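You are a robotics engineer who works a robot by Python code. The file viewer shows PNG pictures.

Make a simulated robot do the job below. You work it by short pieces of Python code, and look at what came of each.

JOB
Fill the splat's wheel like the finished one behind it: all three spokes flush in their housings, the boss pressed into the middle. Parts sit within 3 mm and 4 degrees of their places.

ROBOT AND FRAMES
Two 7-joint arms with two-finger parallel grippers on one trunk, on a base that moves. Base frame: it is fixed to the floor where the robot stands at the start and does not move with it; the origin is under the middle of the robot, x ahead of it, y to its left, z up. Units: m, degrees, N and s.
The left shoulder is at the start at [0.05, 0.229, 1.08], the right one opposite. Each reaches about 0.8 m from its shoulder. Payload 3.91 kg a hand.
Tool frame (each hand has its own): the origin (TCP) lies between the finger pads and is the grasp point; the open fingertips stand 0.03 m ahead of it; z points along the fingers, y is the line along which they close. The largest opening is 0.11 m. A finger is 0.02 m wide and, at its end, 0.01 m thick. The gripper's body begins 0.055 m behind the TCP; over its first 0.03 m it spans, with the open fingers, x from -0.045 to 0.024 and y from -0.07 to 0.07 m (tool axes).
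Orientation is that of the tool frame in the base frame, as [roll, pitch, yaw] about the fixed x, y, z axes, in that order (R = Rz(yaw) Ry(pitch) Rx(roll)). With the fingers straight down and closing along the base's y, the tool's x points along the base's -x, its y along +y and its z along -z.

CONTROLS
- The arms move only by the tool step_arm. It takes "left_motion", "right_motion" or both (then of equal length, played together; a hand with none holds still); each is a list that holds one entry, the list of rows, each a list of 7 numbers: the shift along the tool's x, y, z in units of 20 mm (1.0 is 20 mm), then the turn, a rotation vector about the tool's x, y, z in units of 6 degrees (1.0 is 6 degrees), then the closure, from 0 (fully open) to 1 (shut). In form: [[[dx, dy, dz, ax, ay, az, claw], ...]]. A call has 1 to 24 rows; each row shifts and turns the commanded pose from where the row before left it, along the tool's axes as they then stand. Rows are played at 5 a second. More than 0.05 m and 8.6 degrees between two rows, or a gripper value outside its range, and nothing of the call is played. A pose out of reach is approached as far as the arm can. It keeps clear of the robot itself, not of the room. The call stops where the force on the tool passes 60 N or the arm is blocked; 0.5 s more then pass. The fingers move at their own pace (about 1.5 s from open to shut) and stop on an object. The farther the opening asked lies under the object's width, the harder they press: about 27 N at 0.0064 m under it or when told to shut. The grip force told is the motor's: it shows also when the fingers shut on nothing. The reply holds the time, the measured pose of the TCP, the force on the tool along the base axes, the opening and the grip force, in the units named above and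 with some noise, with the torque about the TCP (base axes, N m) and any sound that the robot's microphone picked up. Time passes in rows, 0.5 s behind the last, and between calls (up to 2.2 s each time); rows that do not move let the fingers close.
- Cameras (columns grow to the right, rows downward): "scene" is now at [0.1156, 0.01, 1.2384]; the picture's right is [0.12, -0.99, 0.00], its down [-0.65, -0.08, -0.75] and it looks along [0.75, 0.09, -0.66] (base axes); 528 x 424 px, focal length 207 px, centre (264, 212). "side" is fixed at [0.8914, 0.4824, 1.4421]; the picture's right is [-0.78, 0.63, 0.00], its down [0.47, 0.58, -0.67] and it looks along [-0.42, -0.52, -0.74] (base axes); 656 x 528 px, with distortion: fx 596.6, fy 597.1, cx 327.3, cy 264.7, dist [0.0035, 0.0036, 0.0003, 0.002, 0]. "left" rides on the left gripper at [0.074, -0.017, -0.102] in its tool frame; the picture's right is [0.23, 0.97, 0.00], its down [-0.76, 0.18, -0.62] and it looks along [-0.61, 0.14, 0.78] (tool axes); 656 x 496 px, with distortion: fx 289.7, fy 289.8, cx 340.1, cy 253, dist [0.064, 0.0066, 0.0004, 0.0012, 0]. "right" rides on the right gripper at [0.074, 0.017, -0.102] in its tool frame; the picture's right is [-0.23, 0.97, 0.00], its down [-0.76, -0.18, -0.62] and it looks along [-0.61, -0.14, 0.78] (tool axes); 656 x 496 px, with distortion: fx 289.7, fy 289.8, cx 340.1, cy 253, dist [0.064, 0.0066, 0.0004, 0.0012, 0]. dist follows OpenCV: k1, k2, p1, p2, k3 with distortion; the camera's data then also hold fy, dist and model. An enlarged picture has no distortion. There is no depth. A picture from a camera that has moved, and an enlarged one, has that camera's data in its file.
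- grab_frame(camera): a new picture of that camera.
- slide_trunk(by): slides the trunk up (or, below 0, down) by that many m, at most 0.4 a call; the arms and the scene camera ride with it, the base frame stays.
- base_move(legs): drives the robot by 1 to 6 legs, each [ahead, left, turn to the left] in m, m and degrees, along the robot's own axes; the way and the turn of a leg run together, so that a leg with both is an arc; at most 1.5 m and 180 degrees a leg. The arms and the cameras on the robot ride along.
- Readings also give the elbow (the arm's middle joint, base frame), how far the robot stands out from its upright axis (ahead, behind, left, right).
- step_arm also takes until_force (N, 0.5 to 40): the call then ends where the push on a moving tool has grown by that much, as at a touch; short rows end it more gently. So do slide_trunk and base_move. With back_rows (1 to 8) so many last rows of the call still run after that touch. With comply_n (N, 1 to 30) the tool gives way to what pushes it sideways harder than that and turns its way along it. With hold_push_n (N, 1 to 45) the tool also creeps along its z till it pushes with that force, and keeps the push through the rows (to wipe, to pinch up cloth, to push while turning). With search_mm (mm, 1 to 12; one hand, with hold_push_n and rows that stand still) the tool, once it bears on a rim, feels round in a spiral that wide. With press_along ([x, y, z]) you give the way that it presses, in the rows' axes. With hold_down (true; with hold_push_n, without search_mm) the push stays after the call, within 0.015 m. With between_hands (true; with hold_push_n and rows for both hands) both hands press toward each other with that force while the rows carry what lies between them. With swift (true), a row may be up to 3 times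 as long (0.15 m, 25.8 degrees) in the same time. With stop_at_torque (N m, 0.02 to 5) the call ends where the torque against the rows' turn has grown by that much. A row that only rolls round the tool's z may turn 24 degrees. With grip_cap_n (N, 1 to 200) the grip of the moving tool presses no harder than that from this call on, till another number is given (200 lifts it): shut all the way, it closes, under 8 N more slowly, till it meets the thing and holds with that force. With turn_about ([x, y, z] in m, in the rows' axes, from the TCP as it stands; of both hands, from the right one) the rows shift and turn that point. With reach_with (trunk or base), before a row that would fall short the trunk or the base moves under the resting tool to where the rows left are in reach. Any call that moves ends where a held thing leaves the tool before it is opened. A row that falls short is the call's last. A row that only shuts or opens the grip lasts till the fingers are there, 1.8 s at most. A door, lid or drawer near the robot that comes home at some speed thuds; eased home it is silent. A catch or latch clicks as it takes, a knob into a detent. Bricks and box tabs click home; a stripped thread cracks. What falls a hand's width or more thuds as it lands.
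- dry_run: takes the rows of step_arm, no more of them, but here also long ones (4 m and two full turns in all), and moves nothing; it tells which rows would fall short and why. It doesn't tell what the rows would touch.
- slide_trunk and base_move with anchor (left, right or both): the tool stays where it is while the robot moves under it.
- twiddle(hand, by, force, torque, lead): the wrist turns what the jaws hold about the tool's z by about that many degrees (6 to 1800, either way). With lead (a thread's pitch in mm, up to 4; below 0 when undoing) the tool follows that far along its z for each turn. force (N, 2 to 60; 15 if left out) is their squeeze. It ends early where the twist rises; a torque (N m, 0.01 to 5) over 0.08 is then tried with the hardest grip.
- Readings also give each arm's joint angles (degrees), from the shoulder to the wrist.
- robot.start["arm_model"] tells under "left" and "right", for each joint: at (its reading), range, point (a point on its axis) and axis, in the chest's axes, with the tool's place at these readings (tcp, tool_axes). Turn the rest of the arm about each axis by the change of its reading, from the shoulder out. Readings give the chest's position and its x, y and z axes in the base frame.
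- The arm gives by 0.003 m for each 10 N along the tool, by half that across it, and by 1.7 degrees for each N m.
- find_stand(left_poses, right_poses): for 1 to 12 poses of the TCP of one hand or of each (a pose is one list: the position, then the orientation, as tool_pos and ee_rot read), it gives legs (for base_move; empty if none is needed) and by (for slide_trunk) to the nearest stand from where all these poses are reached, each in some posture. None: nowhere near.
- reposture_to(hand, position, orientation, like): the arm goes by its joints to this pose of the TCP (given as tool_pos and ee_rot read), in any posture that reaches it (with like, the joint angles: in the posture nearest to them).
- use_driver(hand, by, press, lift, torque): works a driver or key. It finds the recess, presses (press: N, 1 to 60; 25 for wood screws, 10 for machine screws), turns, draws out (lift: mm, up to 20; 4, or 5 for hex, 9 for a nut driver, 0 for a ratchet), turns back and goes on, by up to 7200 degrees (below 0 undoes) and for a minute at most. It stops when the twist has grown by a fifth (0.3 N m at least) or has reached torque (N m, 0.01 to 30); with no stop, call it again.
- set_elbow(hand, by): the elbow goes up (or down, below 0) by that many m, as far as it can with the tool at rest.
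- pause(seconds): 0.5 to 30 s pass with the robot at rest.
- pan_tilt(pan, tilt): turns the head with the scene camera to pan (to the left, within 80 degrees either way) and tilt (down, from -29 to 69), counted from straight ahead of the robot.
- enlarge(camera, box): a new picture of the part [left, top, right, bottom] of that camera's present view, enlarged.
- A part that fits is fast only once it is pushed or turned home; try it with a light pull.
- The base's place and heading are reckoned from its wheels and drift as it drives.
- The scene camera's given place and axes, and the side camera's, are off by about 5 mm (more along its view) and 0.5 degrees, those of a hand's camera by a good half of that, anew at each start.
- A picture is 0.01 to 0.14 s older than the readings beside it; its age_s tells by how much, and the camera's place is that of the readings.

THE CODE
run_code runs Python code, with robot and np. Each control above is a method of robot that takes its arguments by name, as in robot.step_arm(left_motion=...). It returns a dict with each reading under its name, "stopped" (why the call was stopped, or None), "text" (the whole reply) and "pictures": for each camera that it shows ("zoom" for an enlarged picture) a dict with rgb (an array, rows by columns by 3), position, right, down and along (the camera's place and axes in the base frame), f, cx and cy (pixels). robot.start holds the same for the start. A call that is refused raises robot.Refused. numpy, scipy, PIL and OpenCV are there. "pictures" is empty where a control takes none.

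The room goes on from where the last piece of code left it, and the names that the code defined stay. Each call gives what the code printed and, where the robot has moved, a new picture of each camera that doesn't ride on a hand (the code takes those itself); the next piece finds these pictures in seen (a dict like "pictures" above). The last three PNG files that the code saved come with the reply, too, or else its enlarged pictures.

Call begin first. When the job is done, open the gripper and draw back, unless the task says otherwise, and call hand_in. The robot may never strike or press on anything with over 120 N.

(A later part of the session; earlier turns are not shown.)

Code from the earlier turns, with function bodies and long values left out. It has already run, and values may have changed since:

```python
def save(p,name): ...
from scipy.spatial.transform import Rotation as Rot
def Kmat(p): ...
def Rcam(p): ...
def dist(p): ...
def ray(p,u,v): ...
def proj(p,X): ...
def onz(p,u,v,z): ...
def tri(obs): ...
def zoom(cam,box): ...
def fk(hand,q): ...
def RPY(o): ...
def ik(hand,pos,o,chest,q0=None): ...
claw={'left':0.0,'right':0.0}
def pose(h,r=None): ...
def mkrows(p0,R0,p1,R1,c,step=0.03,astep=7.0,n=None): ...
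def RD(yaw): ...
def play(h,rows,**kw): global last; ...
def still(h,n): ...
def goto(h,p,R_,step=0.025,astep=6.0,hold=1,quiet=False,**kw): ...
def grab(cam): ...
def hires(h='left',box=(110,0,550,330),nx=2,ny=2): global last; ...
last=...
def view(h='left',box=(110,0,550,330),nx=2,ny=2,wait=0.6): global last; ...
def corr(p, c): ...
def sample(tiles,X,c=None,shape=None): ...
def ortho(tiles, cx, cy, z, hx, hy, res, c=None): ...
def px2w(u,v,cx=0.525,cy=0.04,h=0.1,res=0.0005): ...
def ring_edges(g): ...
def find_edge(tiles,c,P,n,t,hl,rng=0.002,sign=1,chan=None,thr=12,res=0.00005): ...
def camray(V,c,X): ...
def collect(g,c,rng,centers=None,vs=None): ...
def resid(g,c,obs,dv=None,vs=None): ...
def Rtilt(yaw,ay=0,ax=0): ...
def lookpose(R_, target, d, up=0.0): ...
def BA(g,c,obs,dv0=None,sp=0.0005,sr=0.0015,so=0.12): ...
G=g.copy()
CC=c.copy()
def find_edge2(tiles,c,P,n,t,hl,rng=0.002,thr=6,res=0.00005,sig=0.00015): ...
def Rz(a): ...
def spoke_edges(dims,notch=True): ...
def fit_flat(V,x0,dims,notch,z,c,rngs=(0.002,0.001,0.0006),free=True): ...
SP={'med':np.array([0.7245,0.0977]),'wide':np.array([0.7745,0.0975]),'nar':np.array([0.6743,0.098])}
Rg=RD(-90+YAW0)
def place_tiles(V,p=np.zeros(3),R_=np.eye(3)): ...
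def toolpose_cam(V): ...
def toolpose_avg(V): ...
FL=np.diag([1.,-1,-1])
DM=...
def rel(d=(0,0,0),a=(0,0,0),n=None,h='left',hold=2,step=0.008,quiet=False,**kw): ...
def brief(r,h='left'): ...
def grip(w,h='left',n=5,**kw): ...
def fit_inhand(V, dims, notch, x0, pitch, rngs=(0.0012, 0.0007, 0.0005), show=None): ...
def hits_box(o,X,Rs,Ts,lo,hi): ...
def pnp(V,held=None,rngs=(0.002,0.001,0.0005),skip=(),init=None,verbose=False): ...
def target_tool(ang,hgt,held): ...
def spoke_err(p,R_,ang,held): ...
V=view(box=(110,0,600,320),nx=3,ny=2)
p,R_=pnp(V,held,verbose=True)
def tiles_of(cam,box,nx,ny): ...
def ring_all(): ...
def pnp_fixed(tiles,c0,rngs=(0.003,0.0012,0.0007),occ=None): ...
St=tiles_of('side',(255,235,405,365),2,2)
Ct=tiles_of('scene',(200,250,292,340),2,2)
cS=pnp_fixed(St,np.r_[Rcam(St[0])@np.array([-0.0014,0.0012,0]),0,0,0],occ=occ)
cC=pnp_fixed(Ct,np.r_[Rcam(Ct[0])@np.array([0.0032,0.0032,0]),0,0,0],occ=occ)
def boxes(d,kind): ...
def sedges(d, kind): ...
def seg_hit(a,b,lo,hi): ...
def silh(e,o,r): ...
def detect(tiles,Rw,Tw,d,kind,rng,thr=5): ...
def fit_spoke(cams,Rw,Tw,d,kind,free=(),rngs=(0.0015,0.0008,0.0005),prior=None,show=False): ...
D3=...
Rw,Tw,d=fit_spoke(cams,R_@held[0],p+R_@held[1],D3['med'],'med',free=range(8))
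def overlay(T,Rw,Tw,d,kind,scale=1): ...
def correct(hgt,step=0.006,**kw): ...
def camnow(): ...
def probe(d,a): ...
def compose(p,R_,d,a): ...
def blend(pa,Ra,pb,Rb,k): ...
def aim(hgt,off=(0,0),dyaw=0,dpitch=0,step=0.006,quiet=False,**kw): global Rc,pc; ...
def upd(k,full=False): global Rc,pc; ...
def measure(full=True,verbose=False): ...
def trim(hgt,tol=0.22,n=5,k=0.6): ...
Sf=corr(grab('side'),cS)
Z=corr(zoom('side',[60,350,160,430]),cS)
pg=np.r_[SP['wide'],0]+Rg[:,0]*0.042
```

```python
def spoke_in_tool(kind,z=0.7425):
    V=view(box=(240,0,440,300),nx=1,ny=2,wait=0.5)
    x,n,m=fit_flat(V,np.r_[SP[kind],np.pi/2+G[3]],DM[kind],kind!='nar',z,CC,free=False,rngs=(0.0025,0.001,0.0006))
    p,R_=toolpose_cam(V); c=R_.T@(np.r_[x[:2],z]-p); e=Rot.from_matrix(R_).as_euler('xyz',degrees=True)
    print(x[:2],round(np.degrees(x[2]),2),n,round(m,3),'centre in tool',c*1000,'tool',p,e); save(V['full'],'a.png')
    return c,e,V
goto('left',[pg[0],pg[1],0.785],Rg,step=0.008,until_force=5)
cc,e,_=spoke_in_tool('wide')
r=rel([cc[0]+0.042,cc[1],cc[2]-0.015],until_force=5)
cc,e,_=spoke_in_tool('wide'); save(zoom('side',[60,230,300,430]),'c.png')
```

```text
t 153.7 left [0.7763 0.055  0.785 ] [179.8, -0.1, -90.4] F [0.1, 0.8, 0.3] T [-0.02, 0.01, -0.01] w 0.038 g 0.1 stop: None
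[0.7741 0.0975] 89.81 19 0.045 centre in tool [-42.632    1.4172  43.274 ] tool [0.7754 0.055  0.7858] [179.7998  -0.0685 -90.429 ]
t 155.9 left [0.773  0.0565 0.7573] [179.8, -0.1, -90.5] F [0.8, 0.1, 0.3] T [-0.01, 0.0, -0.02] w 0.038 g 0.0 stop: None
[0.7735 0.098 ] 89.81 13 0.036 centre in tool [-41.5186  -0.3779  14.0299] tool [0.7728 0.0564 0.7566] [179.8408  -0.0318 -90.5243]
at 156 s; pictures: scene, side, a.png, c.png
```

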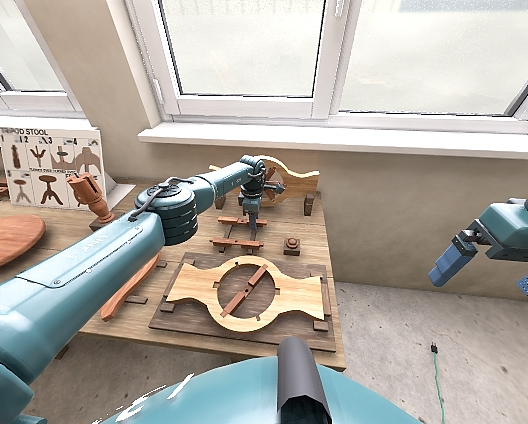

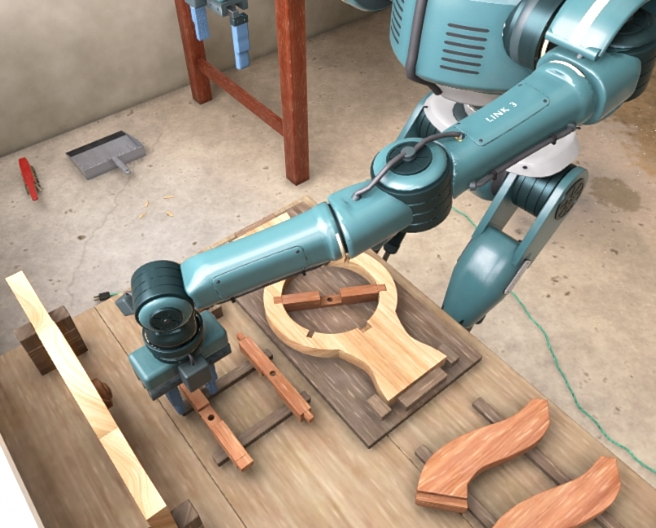

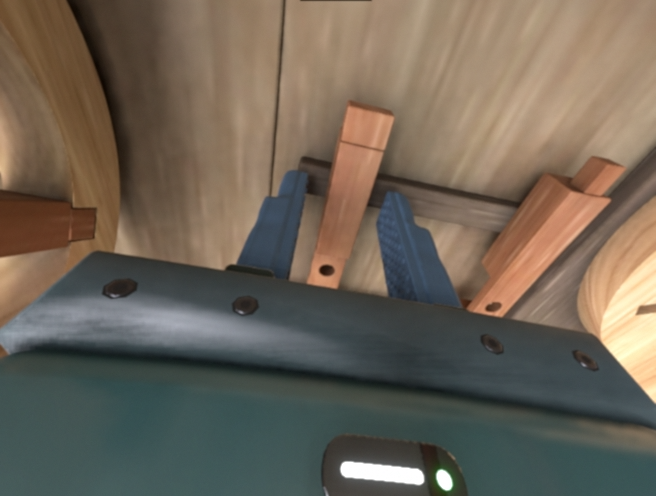

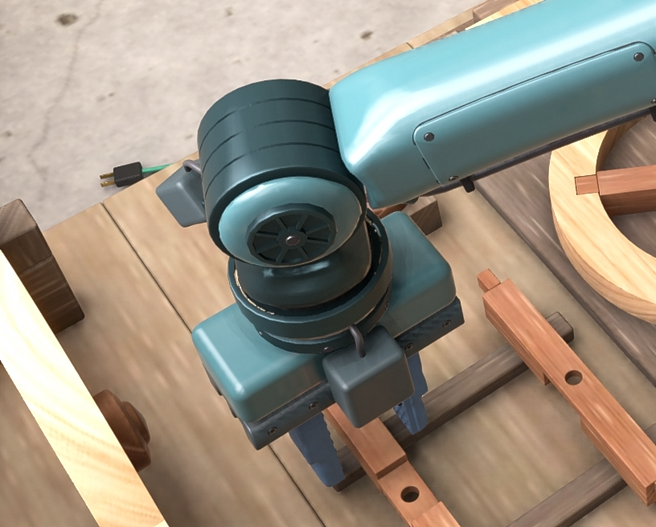

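```python
grip(0.022,n=3); grip(0.0,n=5)
rel([0,0,-0.055],step=0.008)
KIND='wide'; ANG=-90
V1=view(box=(270,70,430,300),nx=1,ny=2)
x,Rs,Ts=fit_inhand(V1,DM[KIND],True,[-0.0415,0.0003,-0.0142,0],0.001,show=True); print(x[:3]*1000,np.degrees(x[3]))
held=(FL@Rot.from_euler('yz',[0.001,0.002]).as_matrix(),np.array([-0.0415,-0.0003,0.0142]))
pt,Rt=target_tool(ANG,0.05,held); goto('left',pt,Rt,hold=3)
pc,Rc=pose('left'); upd(1,full=True); upd(1,full=True)
save(overlay(corr(zoom('side',[268,240,398,350]),cS),Rw,Tw,D3[KIND],KIND,1),'b.png')
```

```text
t 157.4 left [0.7729 0.0564 0.7573] [179.8, -0.1, -90.5] F [-0.1, -0.1, 0.3] T [0.0, 0.02, -0.01] w 0.0216 g 0.1 stop: None
t 158.8 left [0.7729 0.0564 0.7573] [179.8, -0.1, -90.5] F [0.6, -0.7, 0.2] T [-0.02, 0.01, 0.02] w 0.0168 g 26.6 stop: None
t 160.7 left [0.7736 0.0562 0.8124] [179.8, -0.2, -90.5] F [-0.3, -0.2, -0.6] T [-0.03, 0.01, 0.01] w 0.0168 g 27.1 stop: None
[('end', (86, 0), 0.02), ('notch', (17, 0), 0.02), ('ten', (80, 9), -0.01), ('side', (66, 9), -0.05), ('ten', (80, -9), -0.05), ('side', (22, -9), -0.01), ('side', (66, -9), -0.0)]
[-41.5371   0.5547 -14.1219] 0.06156400982457905
t 164.2 left [ 0.5225 -0.0031  0.8074] [179.8, -0.1, -90.5] F [-1.1, 0.0, 0.2] T [-0.03, -0.01, 0.04] w 0.0168 g 27.2 stop: None
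n 66 med 0.04681072560497376 [-1.7585 -1.1574 -9.5391] [-0.0267  0.1851  0.014 ]
n 52 med 0.048813529172743675 [-0.8908 -2.5627  0.209 ] [ 0.0273 -0.0703  0.2449]
edges [9, 24, 28] med 0.094 p90 0.295 dims [73.9  86.65 17.9  17.9  16.7  21.45 10.5   0.7 ] sd [0.03 0.03 0.04 2.46 0.7  0.3 ]
in hand [-41.76  -0.39  14.35] [0.1  0.11 0.08]
spoke vs seat: along,across,up mm [ 0.29  0.63 49.94] roll,pitch,yaw [-0.12 -0.02 -0.16] near end [80.29  0.4  49.96] far end [-79.71   0.85  49.91]
n 66 med 0.048527107003860905 [-1.8454 -1.2318 -9.5409] [-0.0316  0.1902  0.0065]
n 52 med 0.04673083051763866 [-0.649  -2.3125  0.2405] [ 0.0494 -0.0949  0.253 ]
edges [9, 24, 28] med 0.089 p90 0.311 dims [73.9  86.65 17.9  17.9  16.7  21.45 10.5   0.7 ] sd [0.03 0.03 0.04 2.45 0.66 0.29]
in hand [-41.76  -0.38  14.4 ] [0.15 0.06 0.08]
spoke vs seat: along,across,up mm [ 0.28  0.69 49.95] roll,pitch,yaw [-0.07 -0.05 -0.17] near end [80.28  0.46 50.02] far end [-79.72   0.92  49.88]
at 165 s; pictures: scene, side, a.png, b.png
```

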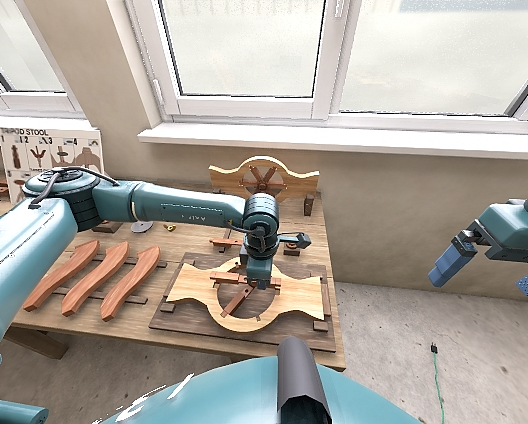

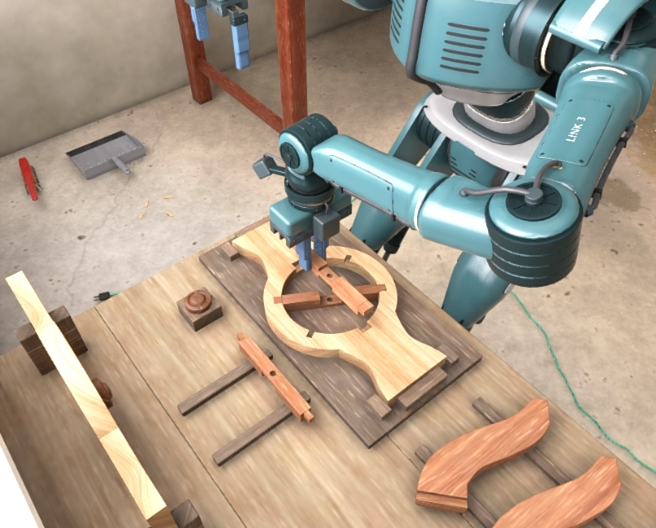

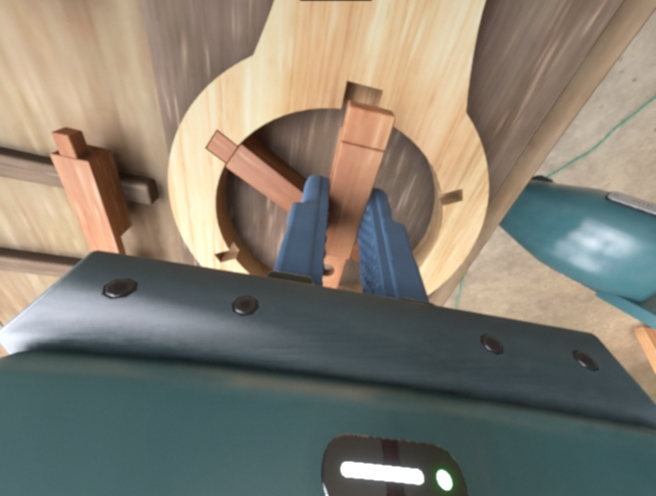

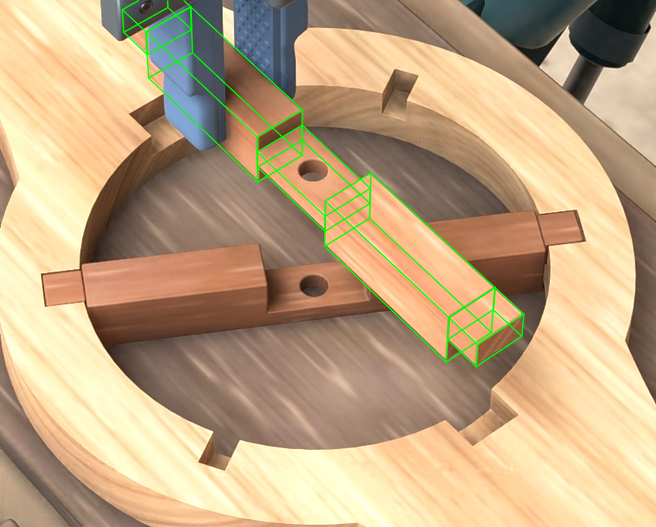

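```python
aim(0.038,quiet=True); upd(0.5)
aim(0.029,quiet=True); upd(0.33)
aim(0.0238,quiet=True,until_force=4); upd(0.25,full=True)
cams=[place_tiles(V,p,R_),[corr(t,cS) for t in St],[corr(t,cC) for t in Ct]]
Rw2,Tw2,d=fit_spoke(cams,Rw,Tw,D3[KIND],KIND,free=[0,1,2,3,4,5,6],rngs=(0.001,0.0005))
spoke_err(p,R_,ANG,(R_.T@Rw2,R_.T@(Tw2-p)))
save(zoom('side',[268,240,398,350]),'b.png')
```

```text
spoke vs seat: along,across,up mm [ 0.25  0.11 37.48] roll,pitch,yaw [0.21 0.   0.17] near end [80.25  0.35 37.48] far end [-79.75  -0.12  37.49]
spoke vs seat: along,across,up mm [ 0.36  0.07 29.09] roll,pitch,yaw [0.22 0.01 0.16] near end [80.36  0.29 29.08] far end [-79.64  -0.15  29.1 ]
n 62 med 0.04759310159638181 [-1.9971 -1.2143 -9.5071] [-0.0308  0.1996  0.0072]
n 50 med 0.048693731701283556 [-0.6508 -2.3069  0.2501] [ 0.0498 -0.0976  0.2436]
edges [9, 24, 28] med 0.073 p90 0.24 dims [73.9  86.65 17.9  17.9  16.7  21.45 10.5   0.7 ] sd [0.03 0.03 0.04 2.42 0.63 0.28]
in hand [-41.73  -0.43  14.25] [ 0.05 -0.07  0.09]
spoke vs seat: along,across,up mm [ 0.08 -0.7  23.78] roll,pitch,yaw [ 0.12 -0.13  0.17] near end [80.08 -0.46 23.96] far end [-79.92  -0.94  23.6 ]
edges [9, 24, 27] med 0.021 p90 0.064 dims [73.9  86.68 17.89 17.87 16.85 20.91 10.4   0.7 ] sd [0.03 0.03 0.07 2.04 0.58 0.24 0.07 0.04 0.07 0.08 0.09 0.14 0.14]
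spoke vs seat: along,across,up mm [ 0.09 -0.68 23.61] roll,pitch,yaw [-0.09 -0.06  0.18] near end [80.09 -0.43 23.69] far end [-79.91  -0.93  23.52]
at 170 s; pictures: scene, side, a.png, b.png
```

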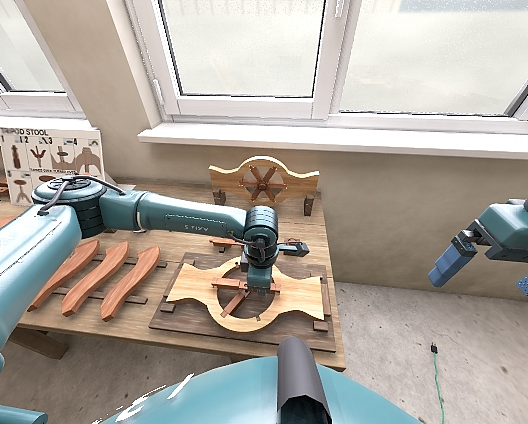

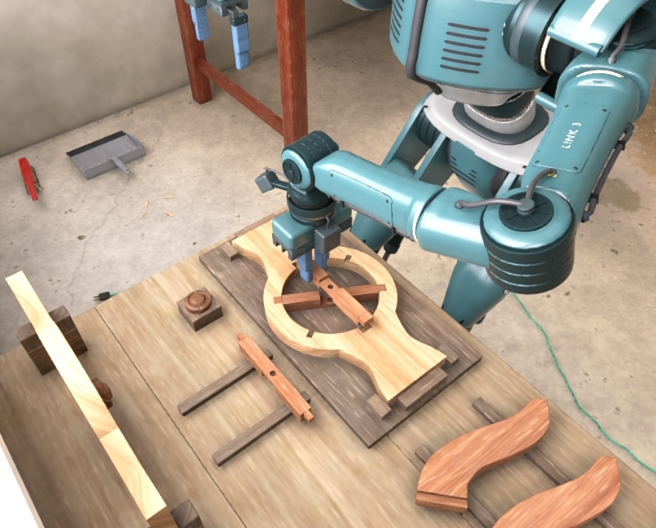

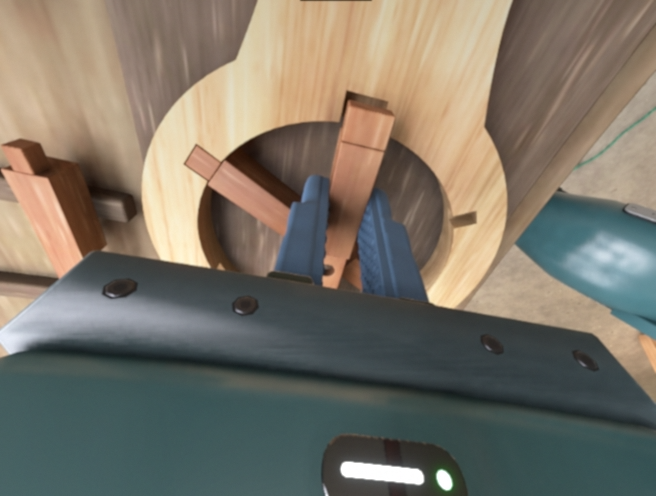

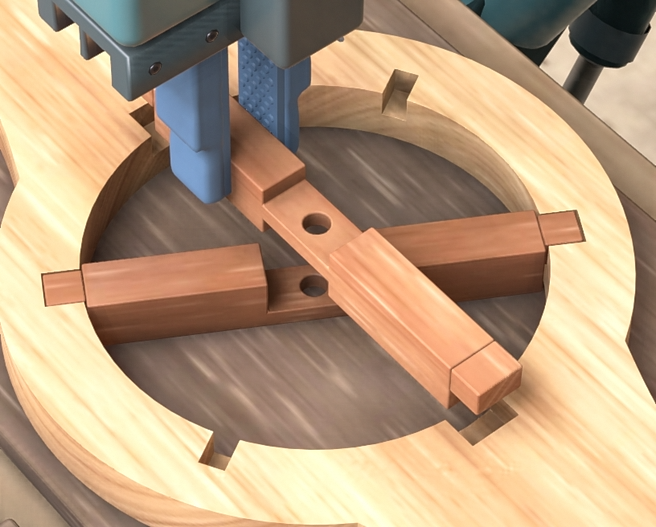

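```python
for k in D3: D3[k][5]=0.021; D3[k][4]=0.0168
held=(R_.T@Rw2,R_.T@(Tw2-p))
r=aim(0.0122,step=0.002,until_force=4); upd(0.25,full=True)
save(zoom('side',[268,240,398,350]),'b.png')
```

```text
t 171.3 left [ 0.5234 -0.0029  0.7706] [-179.9, 0.1, -90.1] F [0.3, 0.5, -0.2] T [0.0, 0.0, -0.01] w 0.0168 g 27.4 stop: None
n 62 med 0.04518126483060412 [-1.9374 -1.2922 -9.5041] [-0.0357  0.1953 -0.0004]
n 50 med 0.04790148136682685 [-0.643  -2.5591  0.2378] [ 0.0255 -0.0952  0.251 ]
edges [9, 22, 25] med 0.04 p90 0.109 dims [73.9  86.65 17.9  17.9  16.8  21.   10.5   0.7 ] sd [0.03 0.02 0.03 2.04 0.57 0.26]
in hand [-41.78  -0.43  14.37] [-0.22  0.12  0.03]
spoke vs seat: along,across,up mm [-0.02  0.34 12.53] roll,pitch,yaw [-0.16 -0.    0.14] near end [79.98  0.54 12.53] far end [-80.02   0.14  12.53]
at 172 s; pictures: scene, side, a.png, b.png
```

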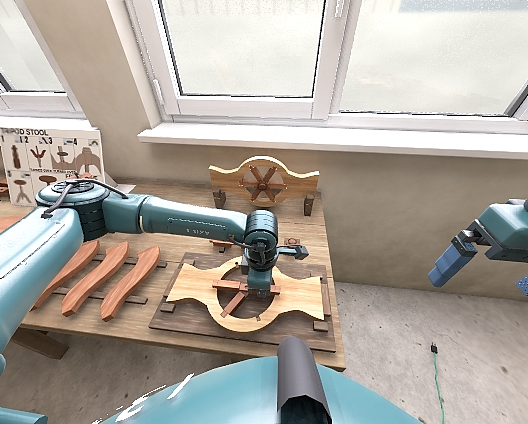

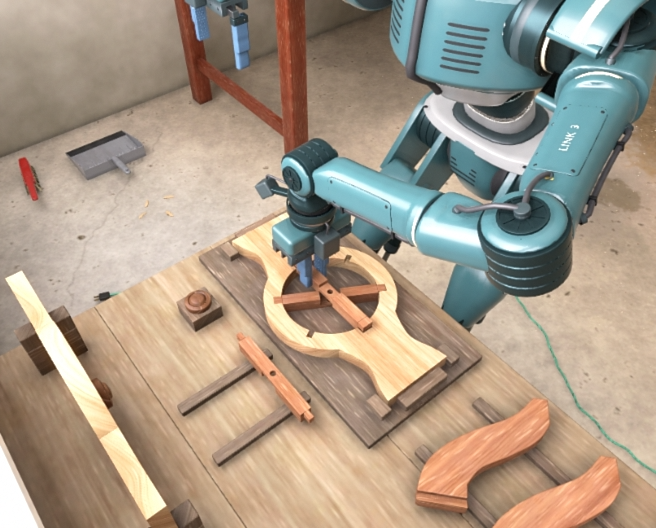

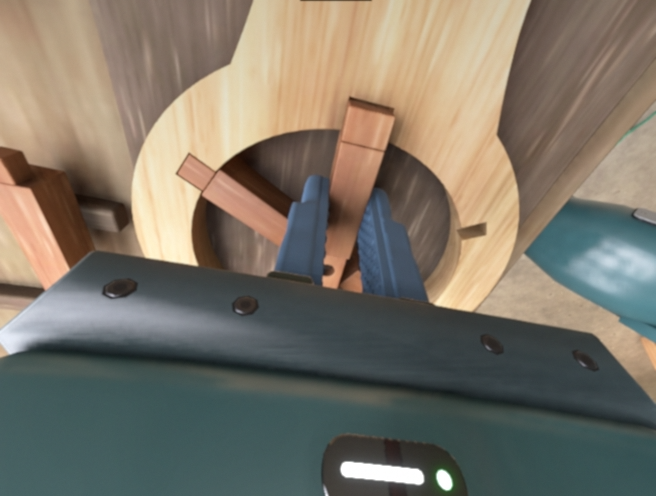

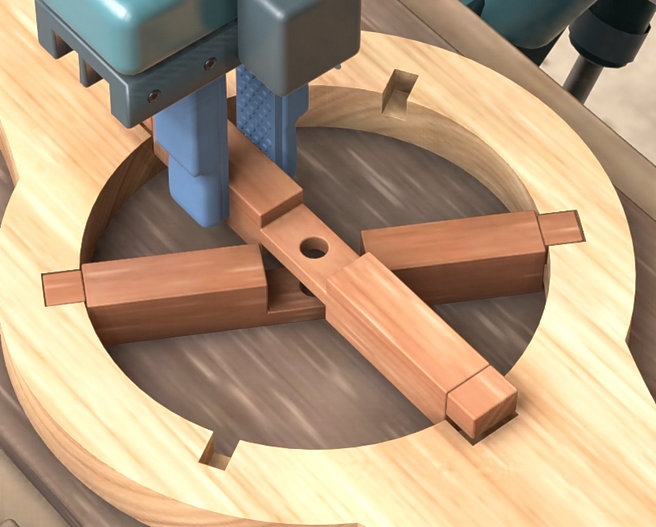

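```python
r=aim(0.006,step=0.001,until_force=4); upd(0.2,full=True)
save(zoom('side',[268,240,398,350]),'b.png')
```

```text
t 173.8 left [ 0.5238 -0.0018  0.7637] [-179.9, 0.1, -90.1] F [-0.1, 0.2, 0.5] T [0.0, 0.0, 0.0] w 0.0168 g 26.8 stop: None
n 62 med 0.04767039246862908 [-2.0613 -1.3456 -9.5788] [-0.0384  0.2026  0.0095]
n 51 med 0.04250018990203944 [-0.8616 -2.303   0.1988] [ 0.0515 -0.0759  0.2396]
edges [8, 18, 23] med 0.04 p90 0.194 dims [73.9  86.65 17.9  17.9  16.8  21.   10.5   0.7 ] sd [0.04 0.03 0.03 2.01 0.73 0.3 ]
in hand [-41.83  -0.48  14.39] [-0.22  0.23  0.04]
spoke vs seat: along,across,up mm [-0.46 -0.13  5.53] roll,pitch,yaw [-0.17  0.1   0.13] near end [79.54  0.06  5.39] far end [-80.46  -0.31   5.68]
at 174 s; pictures: scene, side, a.png, b.png
```

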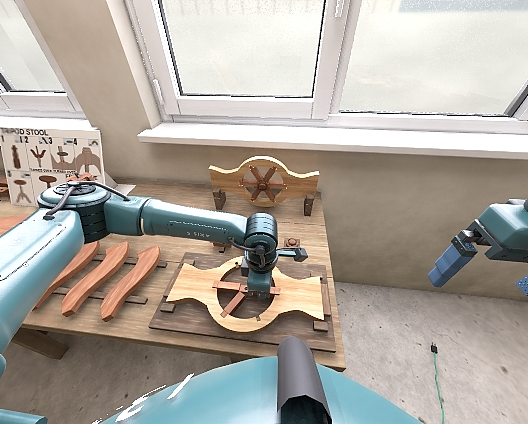

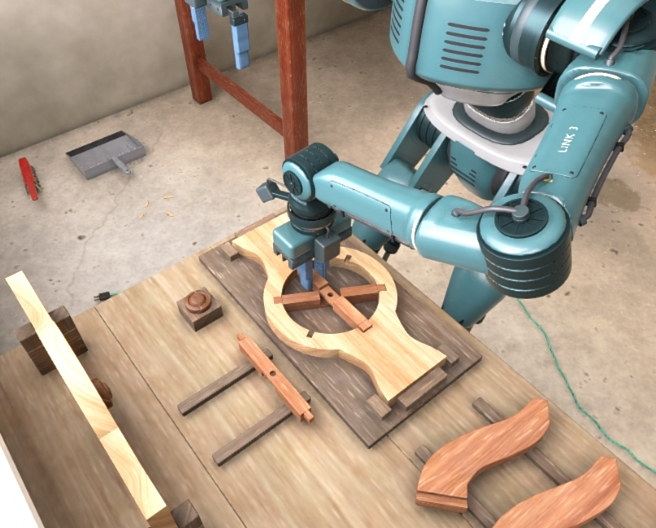

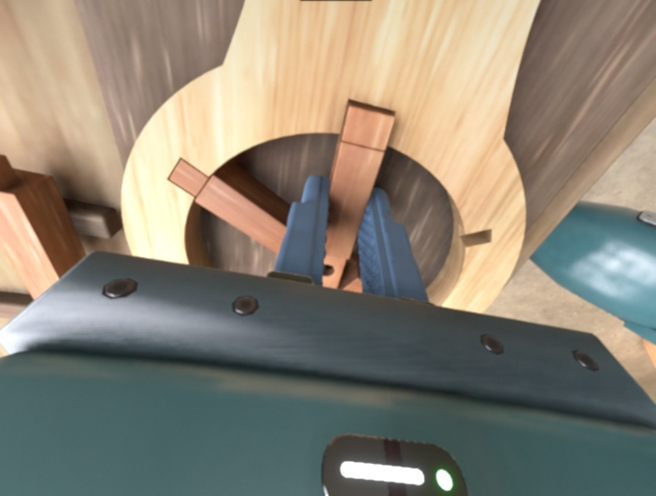

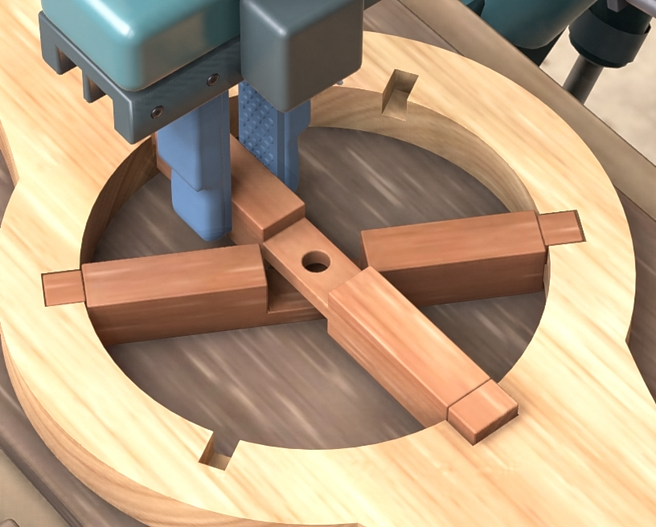

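```python
r=aim(-0.003,step=0.001,until_force=6); upd(0.2,full=True); brief(last)
save(zoom('side',[268,240,398,350]),'b.png')
```

```text
t 176.8 left [ 0.5227 -0.0026  0.7579] [-179.8, 0.0, -90.1] F [0.5, 0.6, 0.8] T [-0.02, 0.05, -0.04] w 0.0168 g 26.8 stop: stopped in row 10 (left hand): the force on the tool changed by as much as was asked; the commanded pose now lies on the row's line, as far along as the tool got
    ["stopped in row 10 (left hand): the force on the tool changed by as much as was asked; the commanded pose now lies on the row's line, as far along as the tool got"]
n 61 med 0.04994165610630854 [-1.764  -1.1829 -9.5532] [-0.0281  0.1834  0.    ]
n 53 med 0.045348692183332075 [-0.6801 -2.5229  0.2526] [ 0.0219 -0.0885  0.2581]
edges [6, 16, 21] med 0.048 p90 0.108 dims [73.9  86.65 17.9  17.9  16.8  21.   10.5   0.7 ] sd [0.06 0.03 0.04 2.1  0.79 0.32]
in hand [-41.98  -0.5   14.34] [-0.32  0.18  0.02]
spoke vs seat: along,across,up mm [-0.51  0.09  0.08] roll,pitch,yaw [-0.25  0.04  0.13] near end [79.49  0.26  0.03] far end [-80.51  -0.09   0.13]
t 177.4 left [ 0.5227 -0.0026  0.7579] [-179.8, 0.0, -90.1] F [0.1, 0.6, 0.7] T [-0.04, 0.0, -0.07] w 0.0168 g 26.7 stop: None
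at 177 s; pictures: scene, side, a.png, b.png
```

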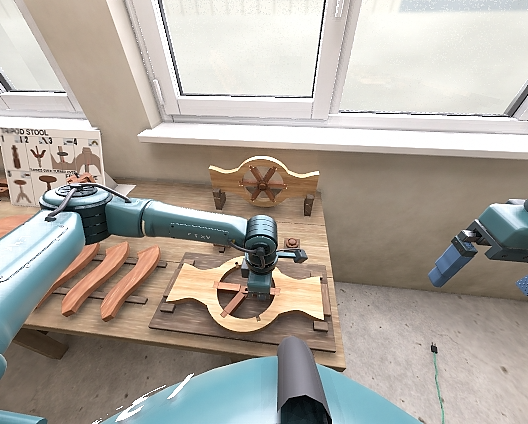

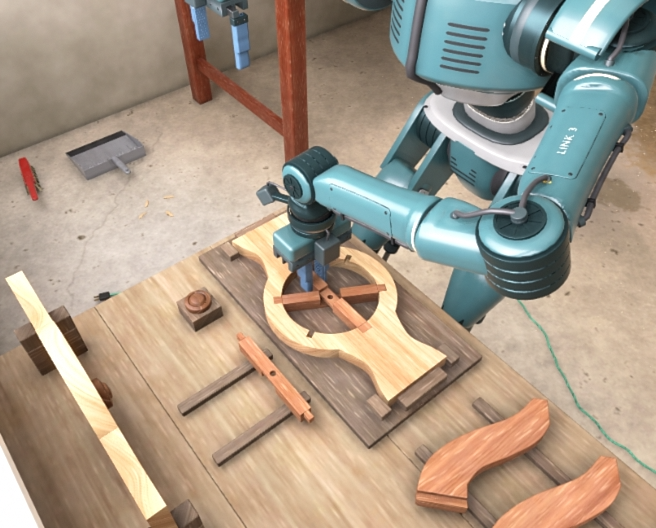

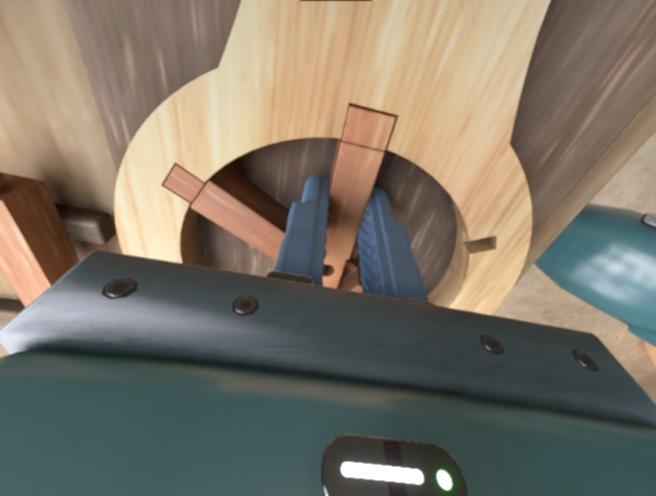

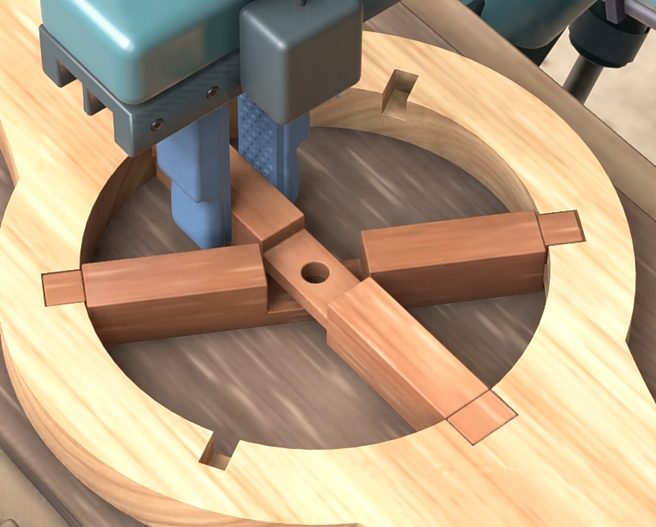

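```python
for i in range(6):
    r=rel([0.0003,0,-0.0001 if i==0 else 0]); Ts,Rs=measure(full=False)
    if Ts[0]>-0.00015: break
measure()
```

```text
t 178.0 left [ 0.5228 -0.0026  0.7579] [-179.8, 0.0, -90.1] F [0.0, -0.7, 0.2] T [-0.04, 0.04, 0.02] w 0.0168 g 26.9 stop: None
spoke vs seat: along,across,up mm [-0.53  0.1   0.11] roll,pitch,yaw [-0.26  0.08  0.13] near end [79.47  0.28 -0.  ] far end [-80.53  -0.08   0.22]
t 179.2 left [ 0.524  -0.0035  0.7569] [-179.8, 0.0, -90.1] F [0.9, 0.9, -0.4] T [-0.04, 0.02, -0.02] w 0.0168 g 27.0 stop: None
spoke vs seat: along,across,up mm [0.31 0.21 0.1 ] roll,pitch,yaw [-0.23  0.04  0.11] near end [80.31  0.37  0.04] far end [-79.69   0.05   0.16]
n 61 med 0.04788356236724628 [-1.8987 -1.1873 -9.5453] [-0.028   0.1926  0.0098]
n 52 med 0.045499229781795714 [-0.6311 -2.2165  0.1859] [ 0.0523 -0.0844  0.2677]
edges [5, 17, 22] med 0.04 p90 0.116 dims [73.9  86.65 17.9  17.9  16.8  21.   10.5   0.7 ] sd [0.04 0.03 0.04 2.16 0.75 0.32]
in hand [-41.69  -0.5   14.39] [-0.26  0.21 -0.01]
spoke vs seat: along,across,up mm [0.6  0.23 0.05] roll,pitch,yaw [-0.19  0.09  0.09] near end [80.6   0.35 -0.07] far end [-79.4    0.1    0.18]
at 180 s; pictures: scene, side, a.png
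```

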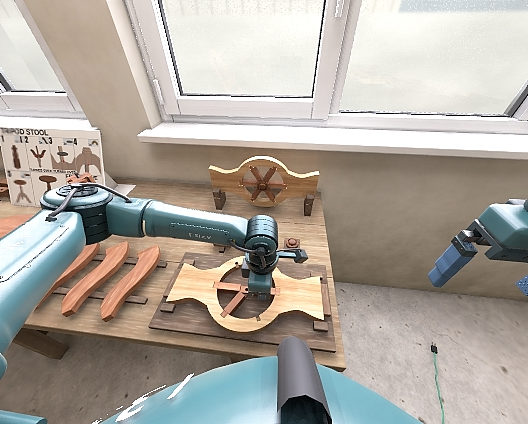

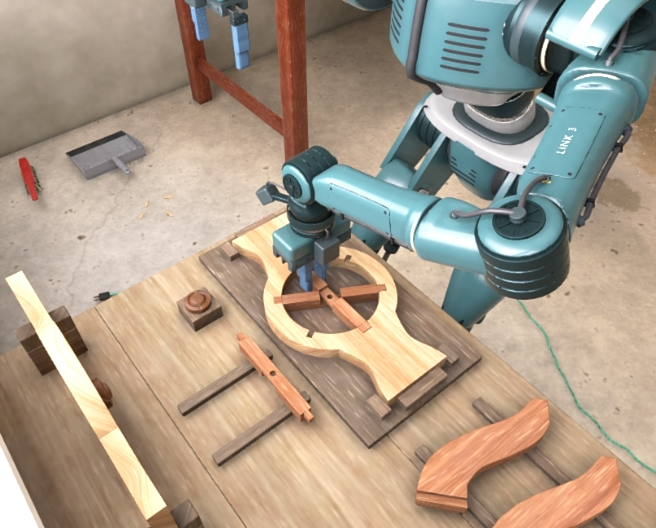

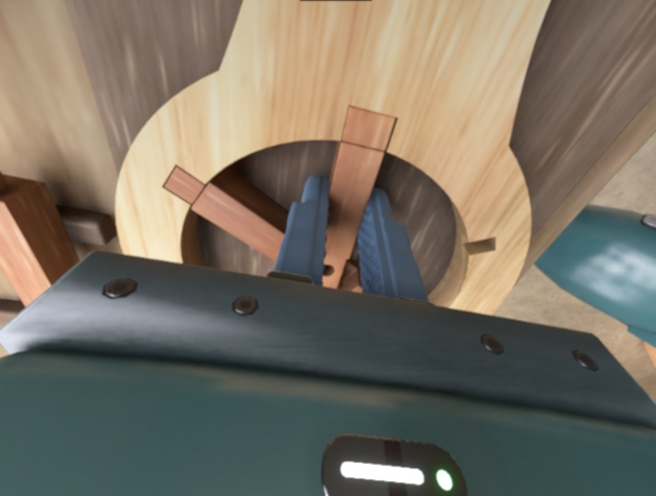

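```python
grip(0.026,n=4); rel([0,0,-0.065],step=0.01)
claw['left']=1-0.038/0.11
pg=np.r_[SP['nar'],0]+Rg[:,0]*0.043
goto('left',[pg[0],pg[1],0.82],Rg)
goto('left',[pg[0],pg[1],0.785],Rg,step=0.008,until_force=5)
cc,e,_=spoke_in_tool('nar')
r=rel([cc[0]+0.043,cc[1],cc[2]-0.015],until_force=5)
cc,e,_=spoke_in_tool('nar'); save(zoom('side',[170,270,350,440]),'c.png')
```

```text
t 181.4 left [ 0.524  -0.0035  0.7569] [-179.8, 0.0, -90.1] F [0.6, 0.0, -0.5] T [0.01, 0.05, 0.05] w 0.0261 g 0.0 stop: None
t 183.3 left [ 0.5226 -0.0037  0.8218] [-179.8, 0.0, -90.1] F [0.3, 0.4, 0.3] T [-0.02, 0.02, -0.01] w 0.0261 g 0.1 stop: None
t 185.3 left [0.677  0.0564 0.8197] [179.8, 0.0, -90.2] F [0.1, -0.5, -0.4] T [-0.03, 0.0, -0.02] w 0.0377 g 0.0 stop: None
t 187.2 left [0.6711 0.0528 0.786 ] [179.8, 0.0, -90.2] F [-0.4, -0.4, 0.3] T [0.0, 0.02, -0.03] w 0.0377 g 0.1 stop: None
[0.6744 0.0976] 89.69 20 0.104 centre in tool [-42.8469  -2.5202  43.0037] tool [0.6718 0.0547 0.7855] [179.7957   0.0014 -90.2537]
t 189.4 left [0.6756 0.0543 0.7587] [179.9, 0.0, -90.2] F [0.0, -0.2, -0.1] T [-0.02, 0.0, 0.02] w 0.0377 g 0.0 stop: None
[0.6742 0.0985] 89.76 16 0.083 centre in tool [-45.0298   0.5025  16.0419] tool [0.6746 0.0535 0.7586] [179.9073  -0.064  -90.0923]
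at 190 s; pictures: scene, side, a.png, c.png
```

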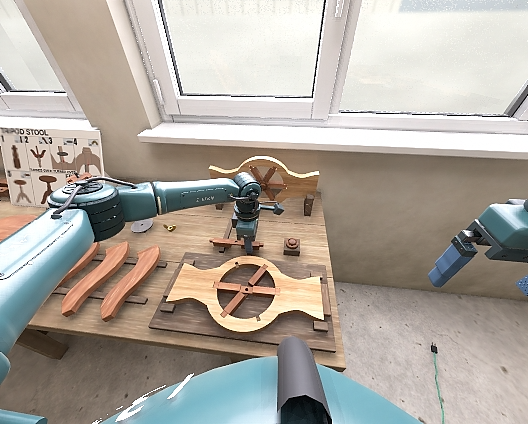

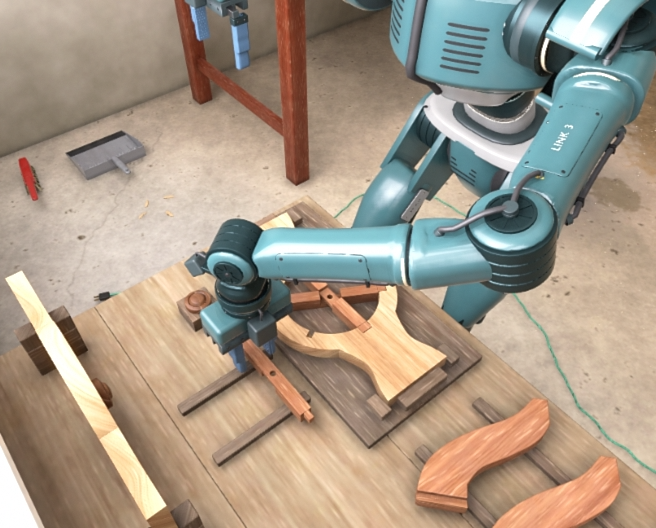

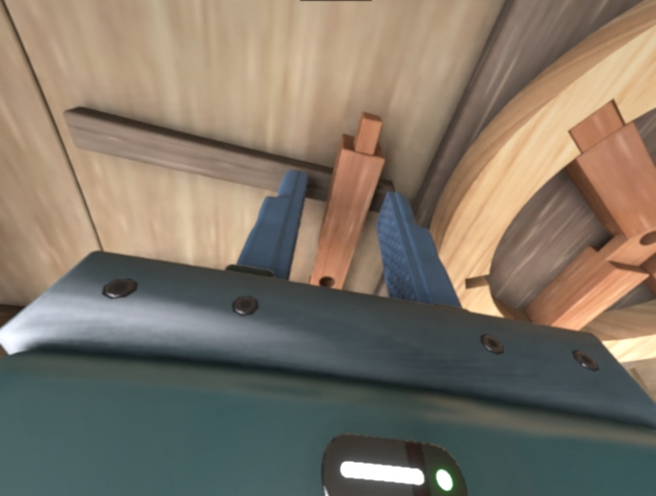

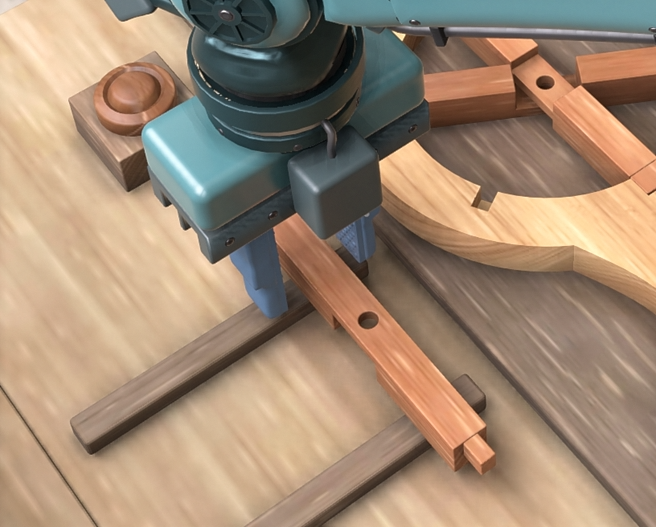

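```python
rel([-0.001,0.0003,0.001],until_force=5)
cc,e,_=spoke_in_tool('nar')
grip(0.022,n=3); grip(0.0,n=5)
rel([0,0,-0.055],step=0.008)
KIND='nar'; ANG=-150
V1=view(box=(270,70,430,300),nx=1,ny=2)
x,Rs,Ts=fit_inhand(V1,DM[KIND],False,[cc[0],0.0004,-cc[2],0],0.001,show=True); print(x[:3]*1000,np.degrees(x[3]))
held=(FL@Rot.from_euler('yz',[0.001,0.001]).as_matrix(),np.array([cc[0],-0.0004,cc[2]]))
pt,Rt=target_tool(ANG,0.05,held); goto('left',pt,Rt,hold=3)
pc,Rc=pose('left'); upd(1,full=True); upd(1,full=True)
save(overlay(corr(zoom('side',[268,240,398,350]),cS),Rw,Tw,D3[KIND],KIND,1),'b.png')
```

```text
t 190.8 left [0.6737 0.0542 0.7575] [179.9, 0.0, -90.2] F [0.3, 0.8, -0.4] T [0.0, 0.01, -0.01] w 0.0377 g 0.1 stop: None
[0.6743 0.0987] 89.91 17 0.093 centre in tool [-43.6107   0.6134  13.8731] tool [0.6748 0.0551 0.7564] [179.7921  -0.0682 -90.21  ]
t 192.2 left [0.6737 0.0542 0.7575] [179.9, 0.0, -90.2] F [0.3, -0.2, 0.2] T [0.0, 0.01, 0.0] w 0.0218 g 0.1 stop: None
t 193.6 left [0.6737 0.0543 0.7575] [179.9, -0.1, -90.1] F [-0.7, -0.1, -0.3] T [-0.02, 0.01, 0.01] w 0.0168 g 27.4 stop: None
t 195.5 left [0.6734 0.055  0.8123] [179.9, -0.1, -90.2] F [-0.8, -0.6, 0.5] T [-0.02, -0.04, 0.0] w 0.0168 g 27.1 stop: None
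[('end', (86, 0), 0.05), ('ten', (80, 4), -0.05), ('sh', (74, 6), -0.0), ('side', (66, 9), 0.05), ('ten', (80, -4), -0.31), ('sh', (74, -6), -0.05), ('side', (8, -9), 0.0), ('side', (22, -9), 0.0), ('side', (66, -9), 0.05)]
[-43.22     0.4041 -12.5156] 0.32470787127856343
t 199.0 left [0.4866 0.0187 0.8067] [-179.9, -0.4, -150.3] F [-0.5, 0.4, -0.7] T [0.02, -0.02, -0.01] w 0.0168 g 26.5 stop: None
n 63 med 0.04563543873751567 [-2.2821 -1.6264 -9.5205] [-0.0566  0.215  -0.0117]
n 38 med 0.05999792440223546 [-1.3975 -4.7146  0.6402] [-0.1964 -0.0154  0.2165]
edges [10, 23, 10] med 0.042 p90 0.084 dims [73.9  86.65 17.9   7.9  16.8  21.   10.5   0.7 ] sd [0.04 0.03 0.07 1.72 1.31 0.33]
in hand [-43.78  -0.36  13.72] [-0.37  0.13  0.17]
spoke vs seat: along,across,up mm [-2.47 -0.6  49.7 ] roll,pitch,yaw [-0.33 -0.18  0.2 ] near end [77.53 -0.32 49.95] far end [-82.47  -0.88  49.45]
n 63 med 0.04660435237479368 [-2.3758 -1.4909 -9.4397] [-0.0485  0.2219 -0.0026]
n 38 med 0.054329923793044195 [-1.2299 -4.2653  0.5025] [-0.1459 -0.0342  0.2158]
edges [10, 23, 10] med 0.042 p90 0.063 dims [73.9  86.65 17.9   7.9  16.8  21.   10.5   0.7 ] sd [0.04 0.03 0.07 1.72 1.32 0.33]
in hand [-43.76  -0.39  13.72] [-0.47  0.11  0.17]
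spoke vs seat: along,across,up mm [-2.47 -0.56 49.75] roll,pitch,yaw [-0.42 -0.19  0.18] near end [77.53 -0.3  50.01] far end [-82.47  -0.82  49.49]
at 200 s; pictures: scene, side, a.png, b.png
```

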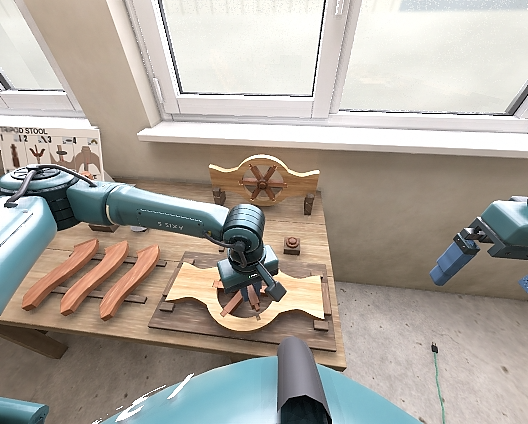

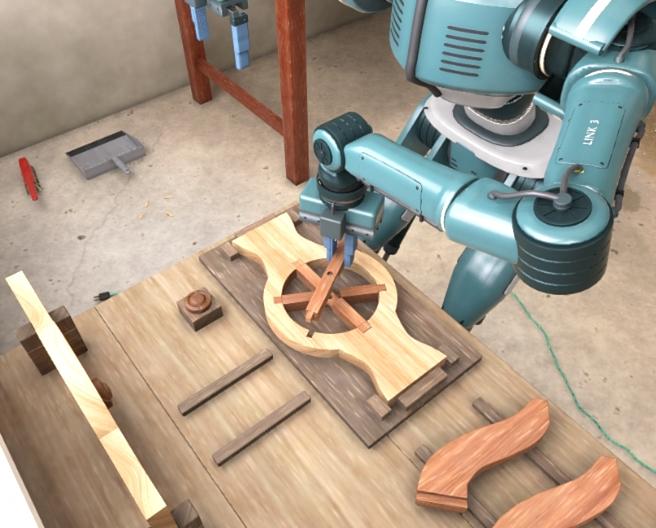

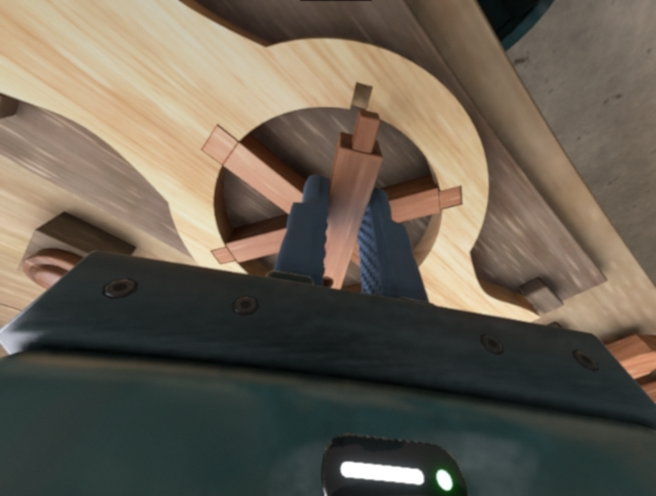

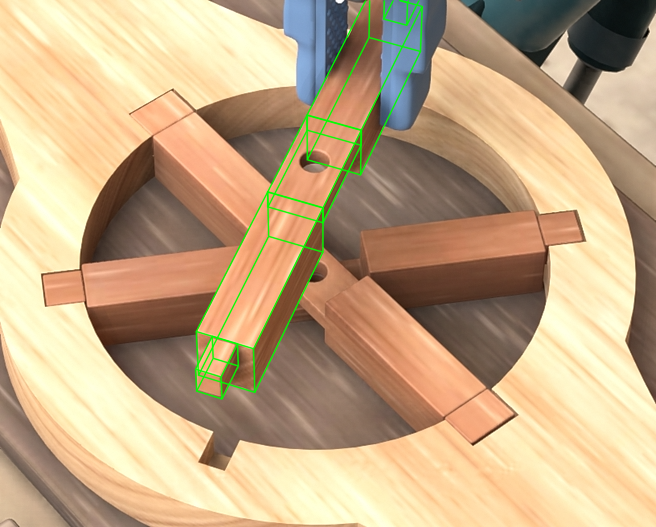

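```python
held=(FL@Rot.from_euler('xyz',[-0.2,0.12,0.17],degrees=True).as_matrix(),held[1])
aim(0.040,quiet=True); upd(0.6)
aim(0.031,quiet=True); upd(0.4)
aim(0.0238,quiet=True,until_force=4); upd(0.3,full=True)
save(zoom('side',[268,240,398,350]),'b.png')
```

```text
spoke vs seat: along,across,up mm [-0.17  0.51 40.6 ] roll,pitch,yaw [ 0.05  0.29 -0.3 ] near end [79.83  0.1  40.19] far end [-80.17   0.93  41.01]
spoke vs seat: along,across,up mm [ 0.89 -0.14 30.82] roll,pitch,yaw [ 0.03  0.26 -0.32] near end [80.89 -0.59 30.45] far end [-79.11   0.3   31.19]
n 60 med 0.04511003468173707 [-2.8458 -1.6596 -9.5435] [-0.0583  0.2518  0.0195]
n 35 med 0.03830525579455903 [-3.5633 -3.684  -1.126 ] [-0.0026  0.1857  0.0701]
edges [11, 22, 8] med 0.033 p90 0.127 dims [73.9  86.65 17.9   7.9  16.8  21.   10.5   0.7 ] sd [0.04 0.03 0.06 1.78 1.01 0.31]
in hand [-43.75  -0.39  13.86] [-0.31  0.3   0.13]
spoke vs seat: along,across,up mm [-0.04 -0.13 23.31] roll,pitch,yaw [-0.08  0.43  0.18] near end [79.96  0.13 22.72] far end [-80.03  -0.39  23.91]
at 204 s; pictures: scene, side, a.png, b.png
```

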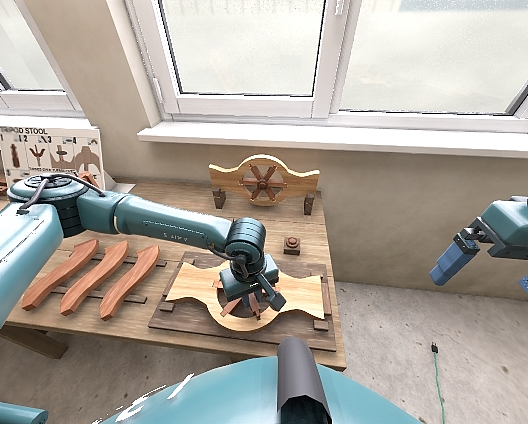

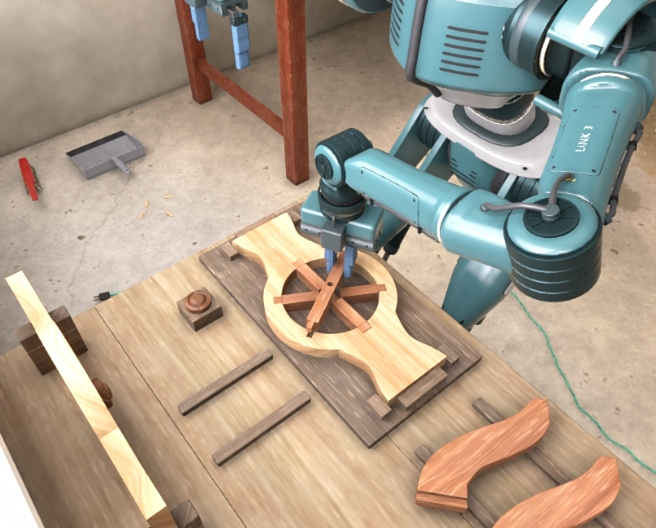

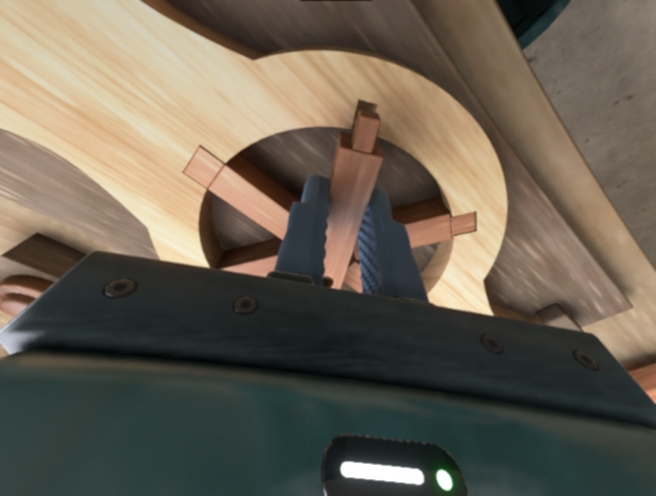

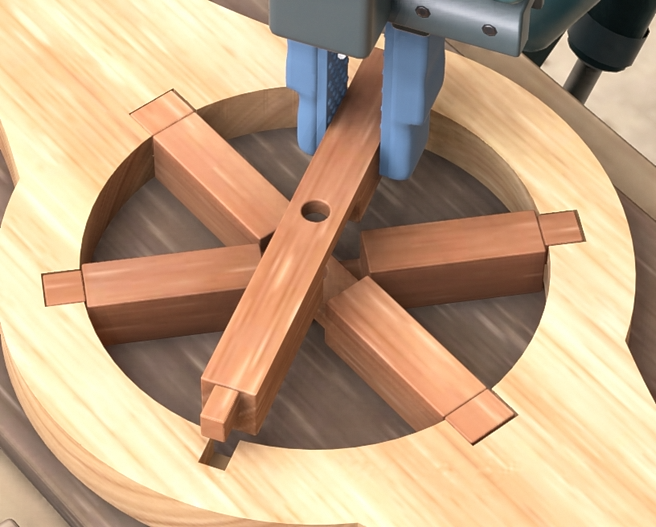

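```python
r=aim(0.0124,step=0.002,until_force=4); upd(0.25,full=True)
save(zoom('side',[268,240,398,350]),'b.png')
```

```text
t 206.2 left [0.4861 0.016  0.7703] [180.0, -0.2, -150.2] F [1.0, 1.6, -0.6] T [0.02, -0.03, -0.01] w 0.0168 g 27.2 stop: None
n 58 med 0.04993770158720556 [-2.4866 -2.0104 -9.5961] [-0.081   0.229   0.0185]
n 38 med 0.041682797794372485 [-0.8646 -1.9778 -0.0319] [ 0.0814 -0.0332  0.3223]
edges [10, 19, 8] med 0.052 p90 0.218 dims [73.9  86.65 17.9   7.9  16.8  21.   10.5   0.7 ] sd [0.07 0.03 0.11 1.91 1.9  0.4 ]
in hand [-43.94  -0.34  13.93] [-0.35  0.59  0.11]
spoke vs seat: along,across,up mm [-0.12  0.54 12.08] roll,pitch,yaw [-0.34  0.25  0.2 ] near end [79.88  0.82 11.73] far end [-80.12   0.26  12.44]
at 207 s; pictures: scene, side, a.png, b.png
```

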